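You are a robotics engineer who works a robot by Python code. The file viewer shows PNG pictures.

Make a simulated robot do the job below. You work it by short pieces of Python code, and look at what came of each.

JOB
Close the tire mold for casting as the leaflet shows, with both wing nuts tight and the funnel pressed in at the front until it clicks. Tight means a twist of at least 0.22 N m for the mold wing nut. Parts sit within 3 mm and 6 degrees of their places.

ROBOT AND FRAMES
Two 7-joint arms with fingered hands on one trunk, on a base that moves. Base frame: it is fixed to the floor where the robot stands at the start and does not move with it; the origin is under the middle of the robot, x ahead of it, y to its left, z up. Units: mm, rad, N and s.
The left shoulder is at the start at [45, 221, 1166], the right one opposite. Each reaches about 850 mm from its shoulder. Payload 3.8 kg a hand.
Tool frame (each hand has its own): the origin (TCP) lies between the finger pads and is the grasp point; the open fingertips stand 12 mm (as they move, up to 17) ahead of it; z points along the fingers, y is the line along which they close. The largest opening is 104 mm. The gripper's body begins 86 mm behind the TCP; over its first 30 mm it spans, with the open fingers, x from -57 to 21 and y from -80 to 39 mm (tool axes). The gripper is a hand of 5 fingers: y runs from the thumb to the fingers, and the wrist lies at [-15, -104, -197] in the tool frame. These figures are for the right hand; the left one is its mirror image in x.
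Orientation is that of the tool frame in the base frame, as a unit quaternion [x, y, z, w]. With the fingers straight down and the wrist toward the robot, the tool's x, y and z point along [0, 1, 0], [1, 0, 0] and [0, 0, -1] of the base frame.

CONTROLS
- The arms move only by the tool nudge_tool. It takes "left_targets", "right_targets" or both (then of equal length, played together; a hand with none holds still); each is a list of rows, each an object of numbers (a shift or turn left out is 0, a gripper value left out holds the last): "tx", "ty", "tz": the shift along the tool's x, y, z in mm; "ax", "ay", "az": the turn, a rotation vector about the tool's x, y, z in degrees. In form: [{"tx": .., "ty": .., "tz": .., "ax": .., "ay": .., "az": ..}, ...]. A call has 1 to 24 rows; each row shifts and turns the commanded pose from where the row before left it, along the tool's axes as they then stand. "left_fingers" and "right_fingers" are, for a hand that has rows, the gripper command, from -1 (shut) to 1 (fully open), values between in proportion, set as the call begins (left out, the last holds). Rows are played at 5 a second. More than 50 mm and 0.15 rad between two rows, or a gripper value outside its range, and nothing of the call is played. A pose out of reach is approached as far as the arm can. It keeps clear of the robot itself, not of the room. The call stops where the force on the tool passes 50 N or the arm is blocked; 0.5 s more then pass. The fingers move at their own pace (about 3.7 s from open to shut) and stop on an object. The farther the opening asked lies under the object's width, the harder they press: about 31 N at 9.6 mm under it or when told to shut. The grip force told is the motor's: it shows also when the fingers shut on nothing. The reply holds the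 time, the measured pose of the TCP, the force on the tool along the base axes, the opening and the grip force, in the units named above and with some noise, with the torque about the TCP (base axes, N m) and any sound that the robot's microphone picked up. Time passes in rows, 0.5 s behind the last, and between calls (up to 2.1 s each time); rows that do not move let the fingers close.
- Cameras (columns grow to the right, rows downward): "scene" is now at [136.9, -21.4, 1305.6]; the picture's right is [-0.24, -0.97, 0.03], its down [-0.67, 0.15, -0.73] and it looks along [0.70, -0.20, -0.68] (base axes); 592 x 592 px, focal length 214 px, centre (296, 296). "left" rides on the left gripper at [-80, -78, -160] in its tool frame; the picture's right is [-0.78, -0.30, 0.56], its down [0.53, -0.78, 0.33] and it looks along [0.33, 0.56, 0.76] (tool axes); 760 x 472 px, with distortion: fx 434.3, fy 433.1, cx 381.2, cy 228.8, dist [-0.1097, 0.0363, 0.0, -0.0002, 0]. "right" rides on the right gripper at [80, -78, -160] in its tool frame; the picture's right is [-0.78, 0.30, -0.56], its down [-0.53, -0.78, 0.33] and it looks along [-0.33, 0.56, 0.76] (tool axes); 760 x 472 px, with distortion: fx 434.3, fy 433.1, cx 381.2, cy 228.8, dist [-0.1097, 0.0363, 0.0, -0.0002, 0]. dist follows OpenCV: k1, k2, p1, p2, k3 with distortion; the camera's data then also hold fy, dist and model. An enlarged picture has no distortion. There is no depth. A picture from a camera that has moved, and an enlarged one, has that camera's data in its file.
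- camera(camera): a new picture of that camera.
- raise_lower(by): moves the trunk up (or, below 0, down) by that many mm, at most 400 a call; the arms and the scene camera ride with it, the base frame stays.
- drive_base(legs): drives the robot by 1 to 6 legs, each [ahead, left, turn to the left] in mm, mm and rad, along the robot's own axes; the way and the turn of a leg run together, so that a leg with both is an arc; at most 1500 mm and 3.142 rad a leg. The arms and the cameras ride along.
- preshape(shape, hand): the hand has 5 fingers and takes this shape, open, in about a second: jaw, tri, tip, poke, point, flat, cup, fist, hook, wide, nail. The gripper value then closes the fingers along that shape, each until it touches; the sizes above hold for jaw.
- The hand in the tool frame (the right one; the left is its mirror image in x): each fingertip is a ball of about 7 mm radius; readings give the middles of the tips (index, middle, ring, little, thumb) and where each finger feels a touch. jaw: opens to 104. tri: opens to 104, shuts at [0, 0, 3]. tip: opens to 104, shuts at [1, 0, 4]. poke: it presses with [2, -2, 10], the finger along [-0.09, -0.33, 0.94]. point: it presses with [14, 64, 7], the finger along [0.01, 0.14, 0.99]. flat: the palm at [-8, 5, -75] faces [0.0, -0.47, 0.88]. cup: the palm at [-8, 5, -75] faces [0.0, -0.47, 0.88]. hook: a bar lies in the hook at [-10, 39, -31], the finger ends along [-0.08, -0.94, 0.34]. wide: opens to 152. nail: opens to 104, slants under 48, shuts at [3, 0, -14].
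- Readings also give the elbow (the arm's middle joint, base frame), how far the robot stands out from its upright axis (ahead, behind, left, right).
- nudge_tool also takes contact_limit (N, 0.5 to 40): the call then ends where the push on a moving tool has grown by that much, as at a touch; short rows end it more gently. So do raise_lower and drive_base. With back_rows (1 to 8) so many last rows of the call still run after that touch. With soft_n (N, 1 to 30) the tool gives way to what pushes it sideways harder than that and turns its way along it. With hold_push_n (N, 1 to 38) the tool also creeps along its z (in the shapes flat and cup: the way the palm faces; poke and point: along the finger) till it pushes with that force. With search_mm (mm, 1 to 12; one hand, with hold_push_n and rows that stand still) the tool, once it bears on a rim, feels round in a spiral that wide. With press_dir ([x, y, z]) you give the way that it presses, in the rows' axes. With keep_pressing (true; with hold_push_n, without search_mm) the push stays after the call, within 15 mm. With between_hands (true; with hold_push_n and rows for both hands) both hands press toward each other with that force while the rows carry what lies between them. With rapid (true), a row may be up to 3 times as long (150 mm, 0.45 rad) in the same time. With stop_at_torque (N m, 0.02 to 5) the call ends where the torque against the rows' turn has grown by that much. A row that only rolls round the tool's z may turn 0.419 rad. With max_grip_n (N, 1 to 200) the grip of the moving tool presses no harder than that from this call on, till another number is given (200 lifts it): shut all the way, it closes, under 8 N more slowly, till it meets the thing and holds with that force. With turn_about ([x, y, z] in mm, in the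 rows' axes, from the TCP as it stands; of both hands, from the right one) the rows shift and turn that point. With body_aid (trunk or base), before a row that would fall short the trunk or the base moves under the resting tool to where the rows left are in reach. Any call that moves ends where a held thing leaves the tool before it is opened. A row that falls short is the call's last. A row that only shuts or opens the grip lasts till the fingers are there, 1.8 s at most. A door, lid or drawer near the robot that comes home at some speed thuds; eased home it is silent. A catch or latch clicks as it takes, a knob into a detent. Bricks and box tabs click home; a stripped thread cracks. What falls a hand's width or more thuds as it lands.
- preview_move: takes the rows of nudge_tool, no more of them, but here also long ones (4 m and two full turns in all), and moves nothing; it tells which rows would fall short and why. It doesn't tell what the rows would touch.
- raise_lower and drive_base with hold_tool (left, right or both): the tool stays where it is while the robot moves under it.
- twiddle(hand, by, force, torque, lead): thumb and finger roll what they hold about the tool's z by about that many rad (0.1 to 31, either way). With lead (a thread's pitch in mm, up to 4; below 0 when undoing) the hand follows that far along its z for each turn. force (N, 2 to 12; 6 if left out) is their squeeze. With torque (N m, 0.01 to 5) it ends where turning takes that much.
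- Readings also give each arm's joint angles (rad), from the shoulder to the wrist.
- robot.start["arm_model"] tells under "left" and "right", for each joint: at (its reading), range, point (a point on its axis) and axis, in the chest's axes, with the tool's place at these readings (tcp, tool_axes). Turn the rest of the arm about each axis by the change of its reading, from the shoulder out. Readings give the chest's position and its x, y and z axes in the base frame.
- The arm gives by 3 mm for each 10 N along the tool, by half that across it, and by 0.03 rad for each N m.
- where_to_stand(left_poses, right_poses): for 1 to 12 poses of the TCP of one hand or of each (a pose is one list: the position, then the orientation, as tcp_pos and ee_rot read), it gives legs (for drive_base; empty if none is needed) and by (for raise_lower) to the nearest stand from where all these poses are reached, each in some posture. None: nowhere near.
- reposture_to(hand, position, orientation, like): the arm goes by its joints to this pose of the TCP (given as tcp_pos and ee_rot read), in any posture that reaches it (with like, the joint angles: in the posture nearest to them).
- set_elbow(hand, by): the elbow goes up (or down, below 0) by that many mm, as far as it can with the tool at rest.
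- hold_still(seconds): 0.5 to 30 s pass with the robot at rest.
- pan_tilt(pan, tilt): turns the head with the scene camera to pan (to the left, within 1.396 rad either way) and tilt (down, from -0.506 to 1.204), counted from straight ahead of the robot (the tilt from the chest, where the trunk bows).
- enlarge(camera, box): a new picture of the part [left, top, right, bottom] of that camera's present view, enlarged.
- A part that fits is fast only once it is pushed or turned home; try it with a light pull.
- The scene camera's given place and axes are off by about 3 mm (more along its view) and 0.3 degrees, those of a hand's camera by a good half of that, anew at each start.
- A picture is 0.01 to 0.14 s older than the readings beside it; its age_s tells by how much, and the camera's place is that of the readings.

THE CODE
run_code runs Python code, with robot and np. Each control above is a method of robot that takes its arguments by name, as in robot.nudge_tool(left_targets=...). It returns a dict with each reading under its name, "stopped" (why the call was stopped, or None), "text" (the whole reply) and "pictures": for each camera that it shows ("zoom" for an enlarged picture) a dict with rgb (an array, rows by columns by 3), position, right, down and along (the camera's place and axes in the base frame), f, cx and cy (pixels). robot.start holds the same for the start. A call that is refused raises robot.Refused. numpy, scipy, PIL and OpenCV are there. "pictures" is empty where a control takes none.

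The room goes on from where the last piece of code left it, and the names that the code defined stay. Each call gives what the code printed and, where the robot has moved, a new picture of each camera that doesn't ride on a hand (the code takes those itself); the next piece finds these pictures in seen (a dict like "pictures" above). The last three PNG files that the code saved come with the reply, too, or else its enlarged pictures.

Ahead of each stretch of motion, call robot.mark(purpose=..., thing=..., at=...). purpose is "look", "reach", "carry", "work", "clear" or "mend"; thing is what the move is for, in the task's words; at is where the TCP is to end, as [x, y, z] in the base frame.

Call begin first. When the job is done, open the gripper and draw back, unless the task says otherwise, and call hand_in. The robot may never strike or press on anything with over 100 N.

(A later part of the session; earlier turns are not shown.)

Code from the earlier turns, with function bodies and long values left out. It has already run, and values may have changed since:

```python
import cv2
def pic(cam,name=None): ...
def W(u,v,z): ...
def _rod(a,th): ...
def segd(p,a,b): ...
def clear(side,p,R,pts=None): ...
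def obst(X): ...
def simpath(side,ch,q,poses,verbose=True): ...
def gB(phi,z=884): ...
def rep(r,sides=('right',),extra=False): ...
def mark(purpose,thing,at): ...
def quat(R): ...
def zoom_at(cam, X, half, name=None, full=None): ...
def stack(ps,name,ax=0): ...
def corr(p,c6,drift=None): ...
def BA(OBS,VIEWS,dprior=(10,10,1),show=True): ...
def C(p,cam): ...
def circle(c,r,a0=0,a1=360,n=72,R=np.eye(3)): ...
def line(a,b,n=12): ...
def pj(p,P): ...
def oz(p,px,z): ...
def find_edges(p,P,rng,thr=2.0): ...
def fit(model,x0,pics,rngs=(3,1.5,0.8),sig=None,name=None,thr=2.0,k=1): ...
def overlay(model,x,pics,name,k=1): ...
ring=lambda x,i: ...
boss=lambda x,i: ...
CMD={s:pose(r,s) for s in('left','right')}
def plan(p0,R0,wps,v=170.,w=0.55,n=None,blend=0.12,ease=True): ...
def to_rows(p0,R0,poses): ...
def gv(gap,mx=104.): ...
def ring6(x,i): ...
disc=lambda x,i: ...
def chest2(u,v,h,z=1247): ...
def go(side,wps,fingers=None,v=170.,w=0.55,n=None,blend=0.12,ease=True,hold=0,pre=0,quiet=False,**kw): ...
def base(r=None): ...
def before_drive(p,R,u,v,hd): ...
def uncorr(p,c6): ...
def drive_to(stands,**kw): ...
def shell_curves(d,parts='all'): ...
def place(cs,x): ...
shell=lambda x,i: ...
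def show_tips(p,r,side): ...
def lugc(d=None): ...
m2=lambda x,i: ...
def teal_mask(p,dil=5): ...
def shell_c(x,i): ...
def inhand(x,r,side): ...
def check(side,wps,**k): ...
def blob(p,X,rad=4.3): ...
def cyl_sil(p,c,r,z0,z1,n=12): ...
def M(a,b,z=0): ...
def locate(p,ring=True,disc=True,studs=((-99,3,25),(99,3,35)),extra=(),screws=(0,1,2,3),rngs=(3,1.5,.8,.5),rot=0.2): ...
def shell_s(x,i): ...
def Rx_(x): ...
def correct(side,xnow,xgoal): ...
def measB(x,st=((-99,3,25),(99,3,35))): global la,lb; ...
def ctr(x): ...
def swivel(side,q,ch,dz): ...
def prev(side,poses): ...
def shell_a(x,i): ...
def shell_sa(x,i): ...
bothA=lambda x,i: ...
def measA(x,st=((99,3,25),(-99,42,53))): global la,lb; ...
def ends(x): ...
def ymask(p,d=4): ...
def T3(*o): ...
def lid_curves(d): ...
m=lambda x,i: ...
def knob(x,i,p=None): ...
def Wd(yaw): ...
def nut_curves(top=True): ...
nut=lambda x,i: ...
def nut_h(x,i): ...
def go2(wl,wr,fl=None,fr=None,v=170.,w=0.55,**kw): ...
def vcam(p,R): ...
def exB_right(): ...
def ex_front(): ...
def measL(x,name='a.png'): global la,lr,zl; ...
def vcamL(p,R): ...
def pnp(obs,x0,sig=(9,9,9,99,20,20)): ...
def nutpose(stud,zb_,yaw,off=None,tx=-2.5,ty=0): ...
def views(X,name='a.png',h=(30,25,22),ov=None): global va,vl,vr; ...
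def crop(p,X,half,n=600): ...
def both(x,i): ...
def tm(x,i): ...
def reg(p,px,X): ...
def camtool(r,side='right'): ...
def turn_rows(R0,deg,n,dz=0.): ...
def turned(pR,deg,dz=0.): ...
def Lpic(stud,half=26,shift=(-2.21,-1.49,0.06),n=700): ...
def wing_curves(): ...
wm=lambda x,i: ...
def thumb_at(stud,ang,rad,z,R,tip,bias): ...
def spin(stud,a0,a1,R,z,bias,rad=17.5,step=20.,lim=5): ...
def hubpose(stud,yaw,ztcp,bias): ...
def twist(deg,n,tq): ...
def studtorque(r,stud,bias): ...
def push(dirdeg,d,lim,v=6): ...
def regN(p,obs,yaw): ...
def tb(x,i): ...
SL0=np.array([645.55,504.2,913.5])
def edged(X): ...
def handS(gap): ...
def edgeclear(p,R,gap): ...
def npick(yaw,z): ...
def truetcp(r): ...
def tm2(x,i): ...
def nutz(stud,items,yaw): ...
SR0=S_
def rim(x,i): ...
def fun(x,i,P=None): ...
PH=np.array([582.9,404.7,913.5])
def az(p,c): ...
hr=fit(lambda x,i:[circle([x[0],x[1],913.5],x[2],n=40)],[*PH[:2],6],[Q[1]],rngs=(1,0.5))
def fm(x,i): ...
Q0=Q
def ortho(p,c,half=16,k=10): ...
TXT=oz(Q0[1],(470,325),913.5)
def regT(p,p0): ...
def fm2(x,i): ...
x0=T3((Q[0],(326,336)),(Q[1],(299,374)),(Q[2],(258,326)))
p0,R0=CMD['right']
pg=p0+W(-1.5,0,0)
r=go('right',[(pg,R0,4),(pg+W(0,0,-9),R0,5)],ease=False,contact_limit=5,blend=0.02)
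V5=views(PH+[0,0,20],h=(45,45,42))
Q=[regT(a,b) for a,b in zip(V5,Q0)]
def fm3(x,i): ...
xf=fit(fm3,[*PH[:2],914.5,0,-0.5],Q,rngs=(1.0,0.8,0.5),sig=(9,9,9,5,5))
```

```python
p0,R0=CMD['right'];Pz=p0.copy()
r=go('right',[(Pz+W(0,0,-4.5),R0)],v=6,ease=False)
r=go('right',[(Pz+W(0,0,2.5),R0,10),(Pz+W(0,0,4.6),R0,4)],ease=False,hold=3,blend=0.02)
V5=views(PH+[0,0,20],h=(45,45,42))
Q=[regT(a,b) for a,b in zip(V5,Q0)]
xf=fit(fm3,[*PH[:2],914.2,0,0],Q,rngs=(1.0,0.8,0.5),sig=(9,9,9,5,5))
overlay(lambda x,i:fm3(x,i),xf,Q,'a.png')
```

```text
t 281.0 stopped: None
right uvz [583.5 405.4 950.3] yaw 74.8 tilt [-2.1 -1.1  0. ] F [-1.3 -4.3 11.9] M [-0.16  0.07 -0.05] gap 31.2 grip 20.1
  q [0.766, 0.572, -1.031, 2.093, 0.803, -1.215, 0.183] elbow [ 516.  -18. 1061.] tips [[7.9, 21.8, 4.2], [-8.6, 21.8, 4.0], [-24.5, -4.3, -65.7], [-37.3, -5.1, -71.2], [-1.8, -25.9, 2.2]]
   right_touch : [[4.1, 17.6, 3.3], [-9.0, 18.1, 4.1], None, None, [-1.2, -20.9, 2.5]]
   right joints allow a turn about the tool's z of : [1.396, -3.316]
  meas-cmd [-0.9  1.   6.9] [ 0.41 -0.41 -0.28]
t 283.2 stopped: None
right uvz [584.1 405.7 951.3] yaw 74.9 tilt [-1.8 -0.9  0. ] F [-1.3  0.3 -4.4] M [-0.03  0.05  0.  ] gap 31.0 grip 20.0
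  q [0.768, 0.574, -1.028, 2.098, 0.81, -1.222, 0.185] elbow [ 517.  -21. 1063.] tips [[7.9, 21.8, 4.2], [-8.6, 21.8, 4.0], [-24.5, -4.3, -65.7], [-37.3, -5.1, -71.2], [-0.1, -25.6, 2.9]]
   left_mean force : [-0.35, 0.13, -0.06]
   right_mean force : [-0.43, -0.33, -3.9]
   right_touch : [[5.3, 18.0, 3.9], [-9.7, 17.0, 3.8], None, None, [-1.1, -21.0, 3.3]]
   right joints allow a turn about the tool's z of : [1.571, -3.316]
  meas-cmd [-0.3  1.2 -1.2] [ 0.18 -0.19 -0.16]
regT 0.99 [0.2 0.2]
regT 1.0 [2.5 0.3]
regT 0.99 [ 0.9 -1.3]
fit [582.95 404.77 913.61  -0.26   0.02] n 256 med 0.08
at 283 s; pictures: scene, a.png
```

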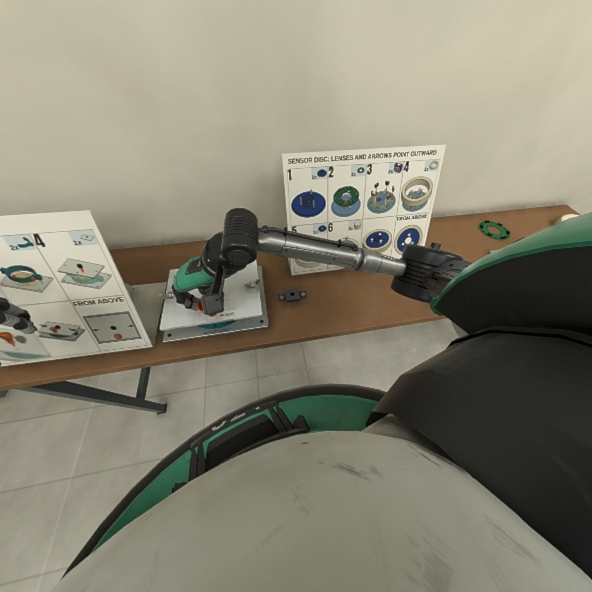

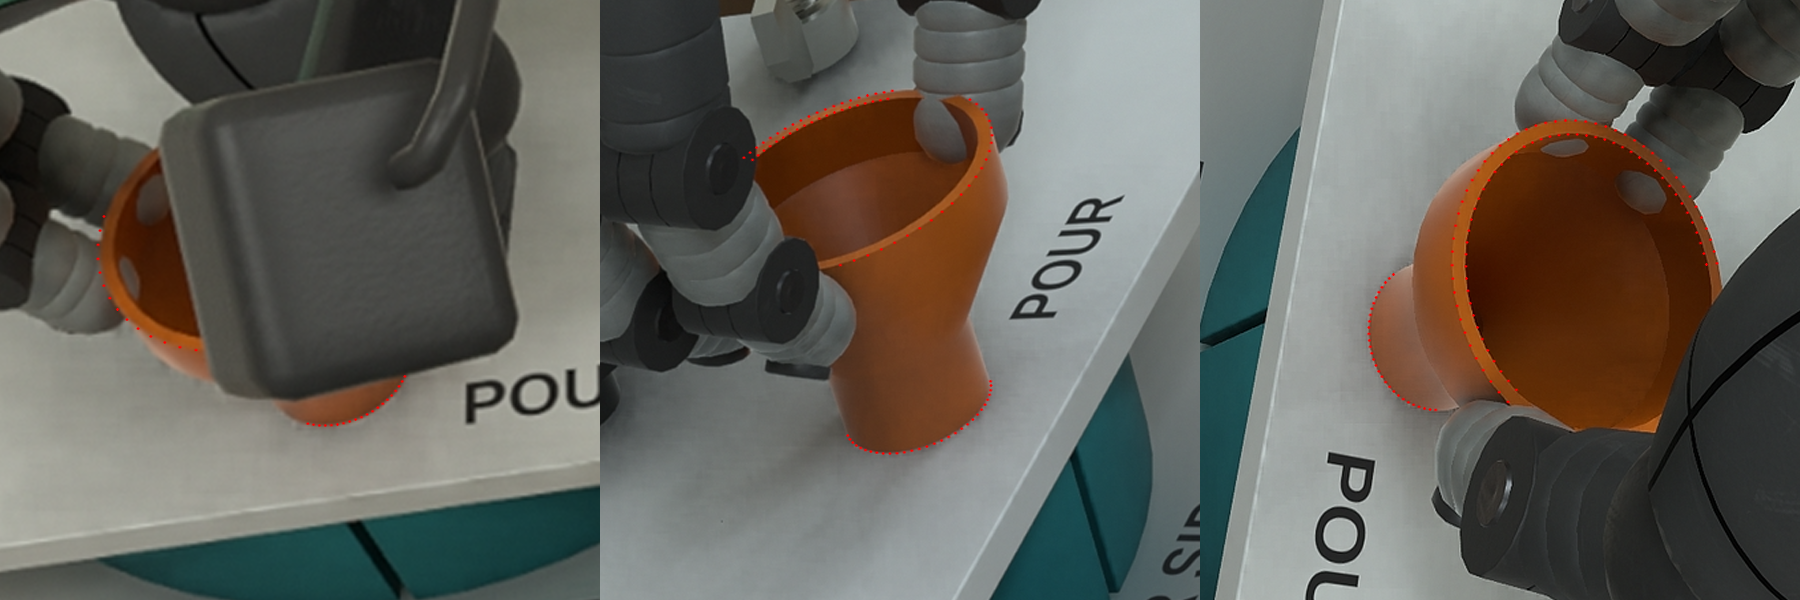

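```python
p0,R0=CMD['right'];end=W(595,310,1065)
mark('clear','funnel',end)
r=go('right',[],fingers=gv(64),max_grip_n=200,hold=4)
wps=[(p0+W(0,0,35),R0,70),(p0+W(4,-25,85),R0),(end,R0)]
if r['right_finger_gap']>55 and check('right',wps):
    r=go('right',wps,v=150)
za=C(zoom_at('scene',W(*M(-20,0,30)),160),'scene');zl_=C(zoom_at('left',W(*M(-20,0,30)),110),'left');pr=C(pic('right'),'right')
stack([za,zl_],'a.png',1);stack([pr],'b.png',1)
```

```text
t 285.6 stopped: None
right uvz [584.3 405.8 951. ] yaw 74.9 tilt [-1.8 -1.1  0. ] F [-0.1  0.1  0.8] M [-0.   -0.02 -0.02] gap 64.1 grip 0.0
  q [0.766, 0.574, -1.028, 2.098, 0.808, -1.218, 0.183] elbow [ 517.  -21. 1063.] tips [[8.1, 39.1, 4.3], [-8.6, 39.1, 4.0], [-24.8, -7.1, -55.9], [-36.8, -8.2, -62.0], [0.2, -40.4, 3.6]]
   left_mean force : [-0.12, -0.02, -0.04]
   right_mean force : [-0.3, -0.13, -0.04]
   right joints allow a turn about the tool's z of : [1.396, -3.316]
  meas-cmd [-0.2  1.4 -1.5] [ 0.18 -0.3  -0.17]
rows 8 max step 31.1 mm 0.000 rad ik 0.000 [ 0.84  0.85 -0.71  2.32  1.22 -1.38  0.13] [(('f1', 'leaf1'), 94), (('k1', 'leaf1'), 115), (('k4', 'leaf1'), 120), (('f4', 'leaf2'), 196)]
every row is in reach
t 287.6 stopped: None
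right uvz [ 593.6  310.9 1063.8] yaw 74.9 tilt [-2.  -1.1  0. ] F [-0.7  0.1  0.6] M [ 0.02 -0.03 -0.01] gap 64.1 grip 0.1
  q [0.831, 0.84, -0.709, 2.328, 1.203, -1.382, 0.141] elbow [ 518.  -89. 1112.] tips [[8.1, 39.1, 4.3], [-8.6, 39.1, 4.0], [-24.8, -7.1, -55.9], [-36.8, -8.2, -62.0], [0.2, -40.4, 3.6]]
   right joints allow a turn about the tool's z of : [2.443, -3.316]
  meas-cmd [-1.4  0.9 -1.2] [ 0.29 -0.42 -0.17]
at 288 s; pictures: scene, a.png, b.png
```

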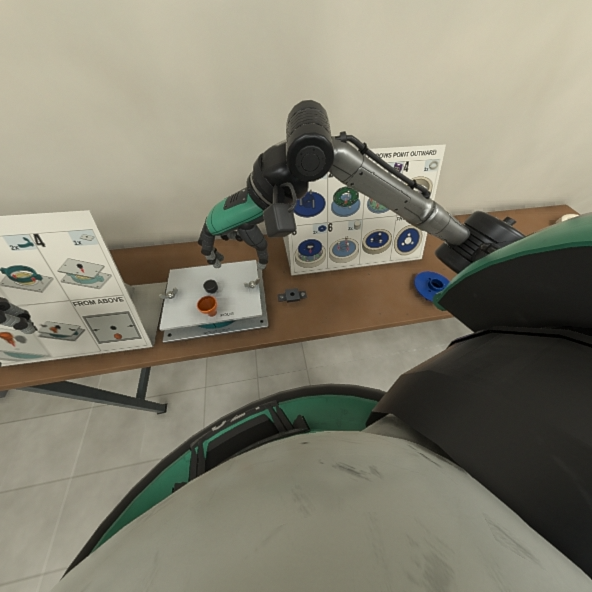

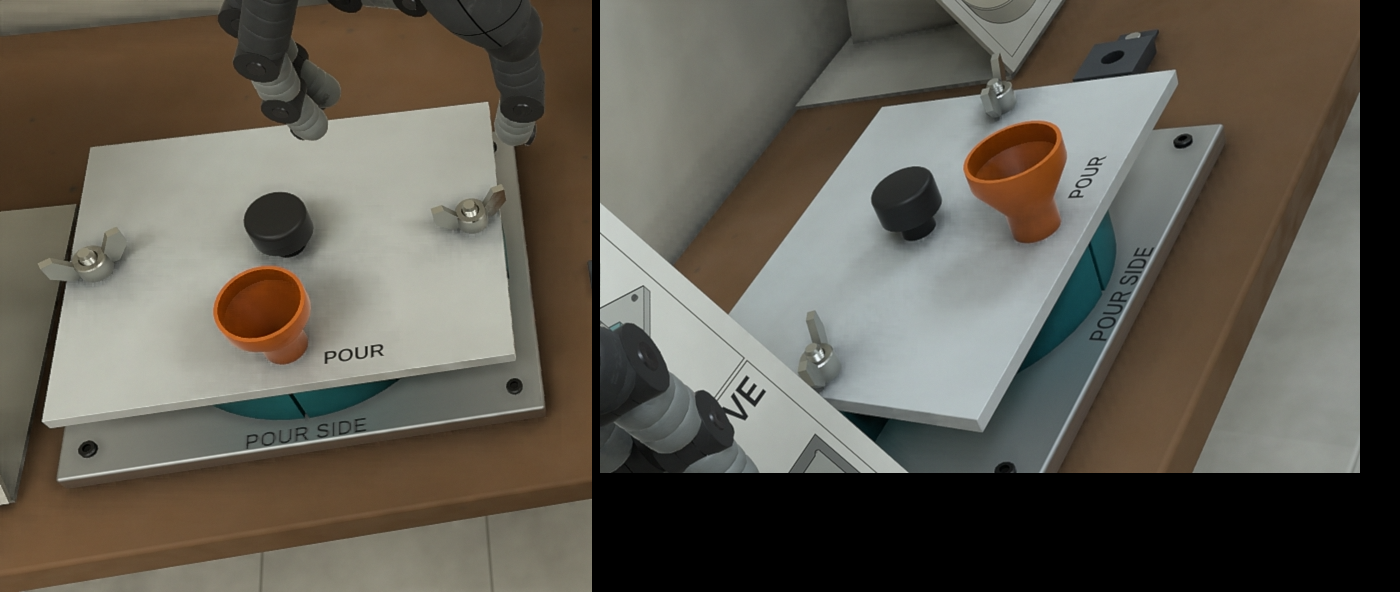

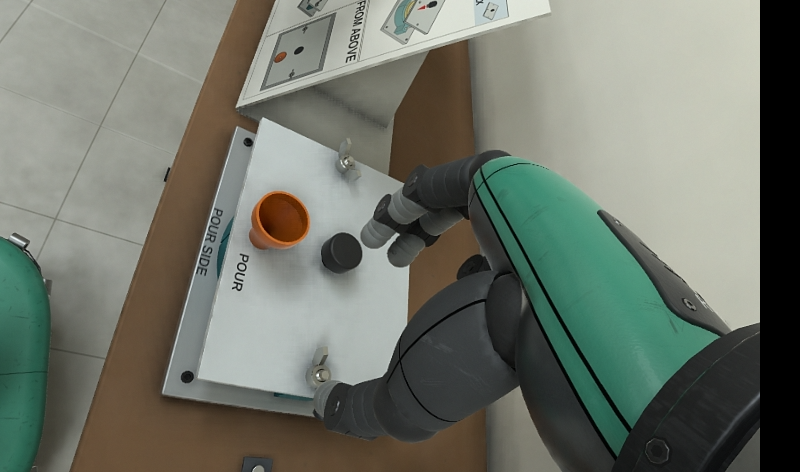

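```python
ims=[]
for S_,yw in((SR0,106.5),(SL0,115)):
    X=S_+[0,0,12];ims.append(crop(C(zoom_at('scene',W(*X),32),'scene'),X,30))
V5=views(PH+[0,0,20],name='b.png',h=(45,45,45));Q=[regT(a,b) for a,b in zip(V5,Q0)]
def fm4(x,i):
    a=az(Q[i],x[:3]);return place([circle([0,0,42],21,n=50),circle([0,0,42],19.1,n=50),circle([0,0,0],11,a-70,a+70,24)],[x[0],x[1],x[2],0,x[3],x[4]])
xf=fit(fm4,[*PH[:2],913.7,0,0],Q,rngs=(1.0,0.7,0.5),sig=(9,9,9,5,5))
overlay(lambda x,i:place(wing_curves(),[*SR0,106.5,0,0]) if i==0 else place(wing_curves(),[*SL0,115,0,0]) if i==1 else fm4(xf,1),[0],ims+[Q[1]],'a.png')
```

```text
regT 1.0 [0.1 0.2]
regT 0.99 [2.6 0.4]
regT 0.99 [ 0.2 -0.9]
fit [583.04 404.66 913.44  -0.08   0.03] n 372 med 0.06
at 288 s; pictures: b.png, a.png
```

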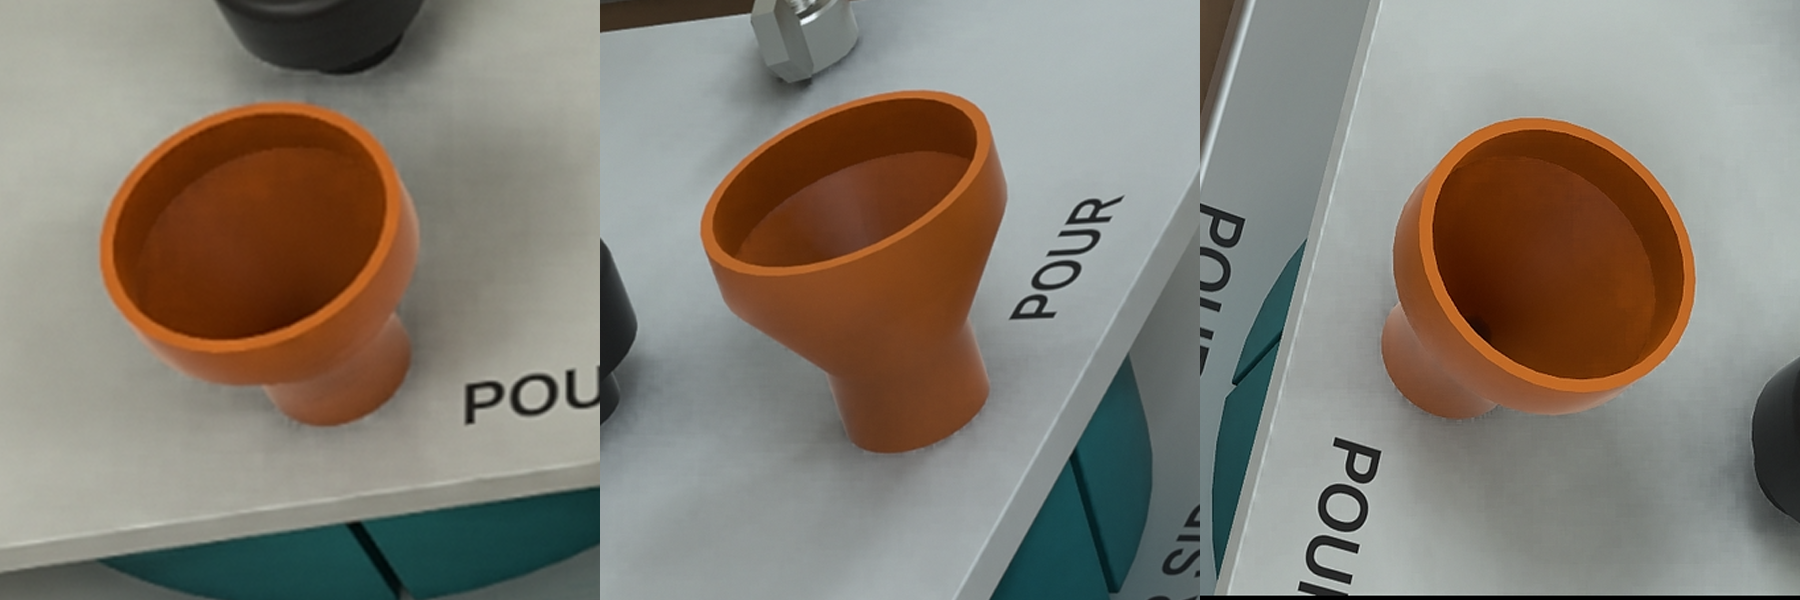

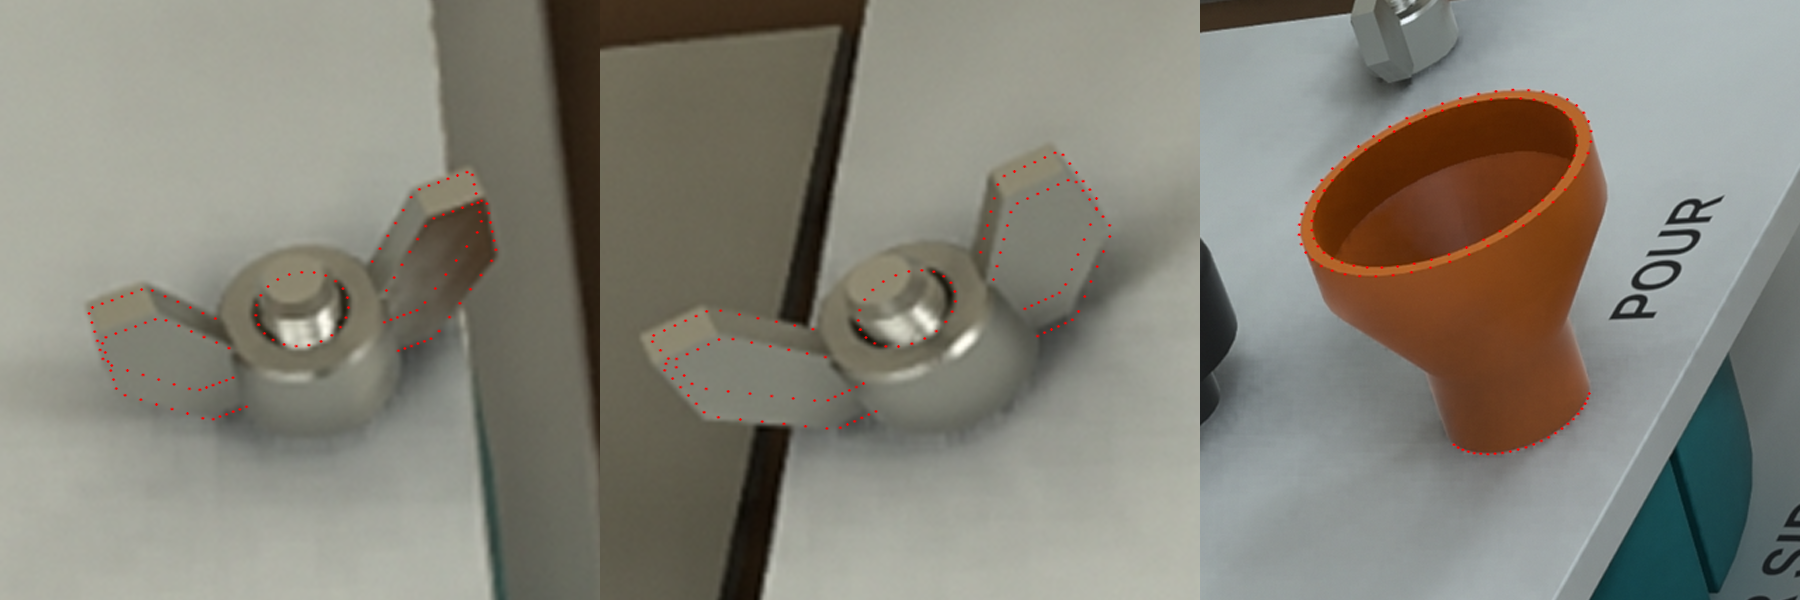

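Request:
hand_in()

```text
Handed in.
```

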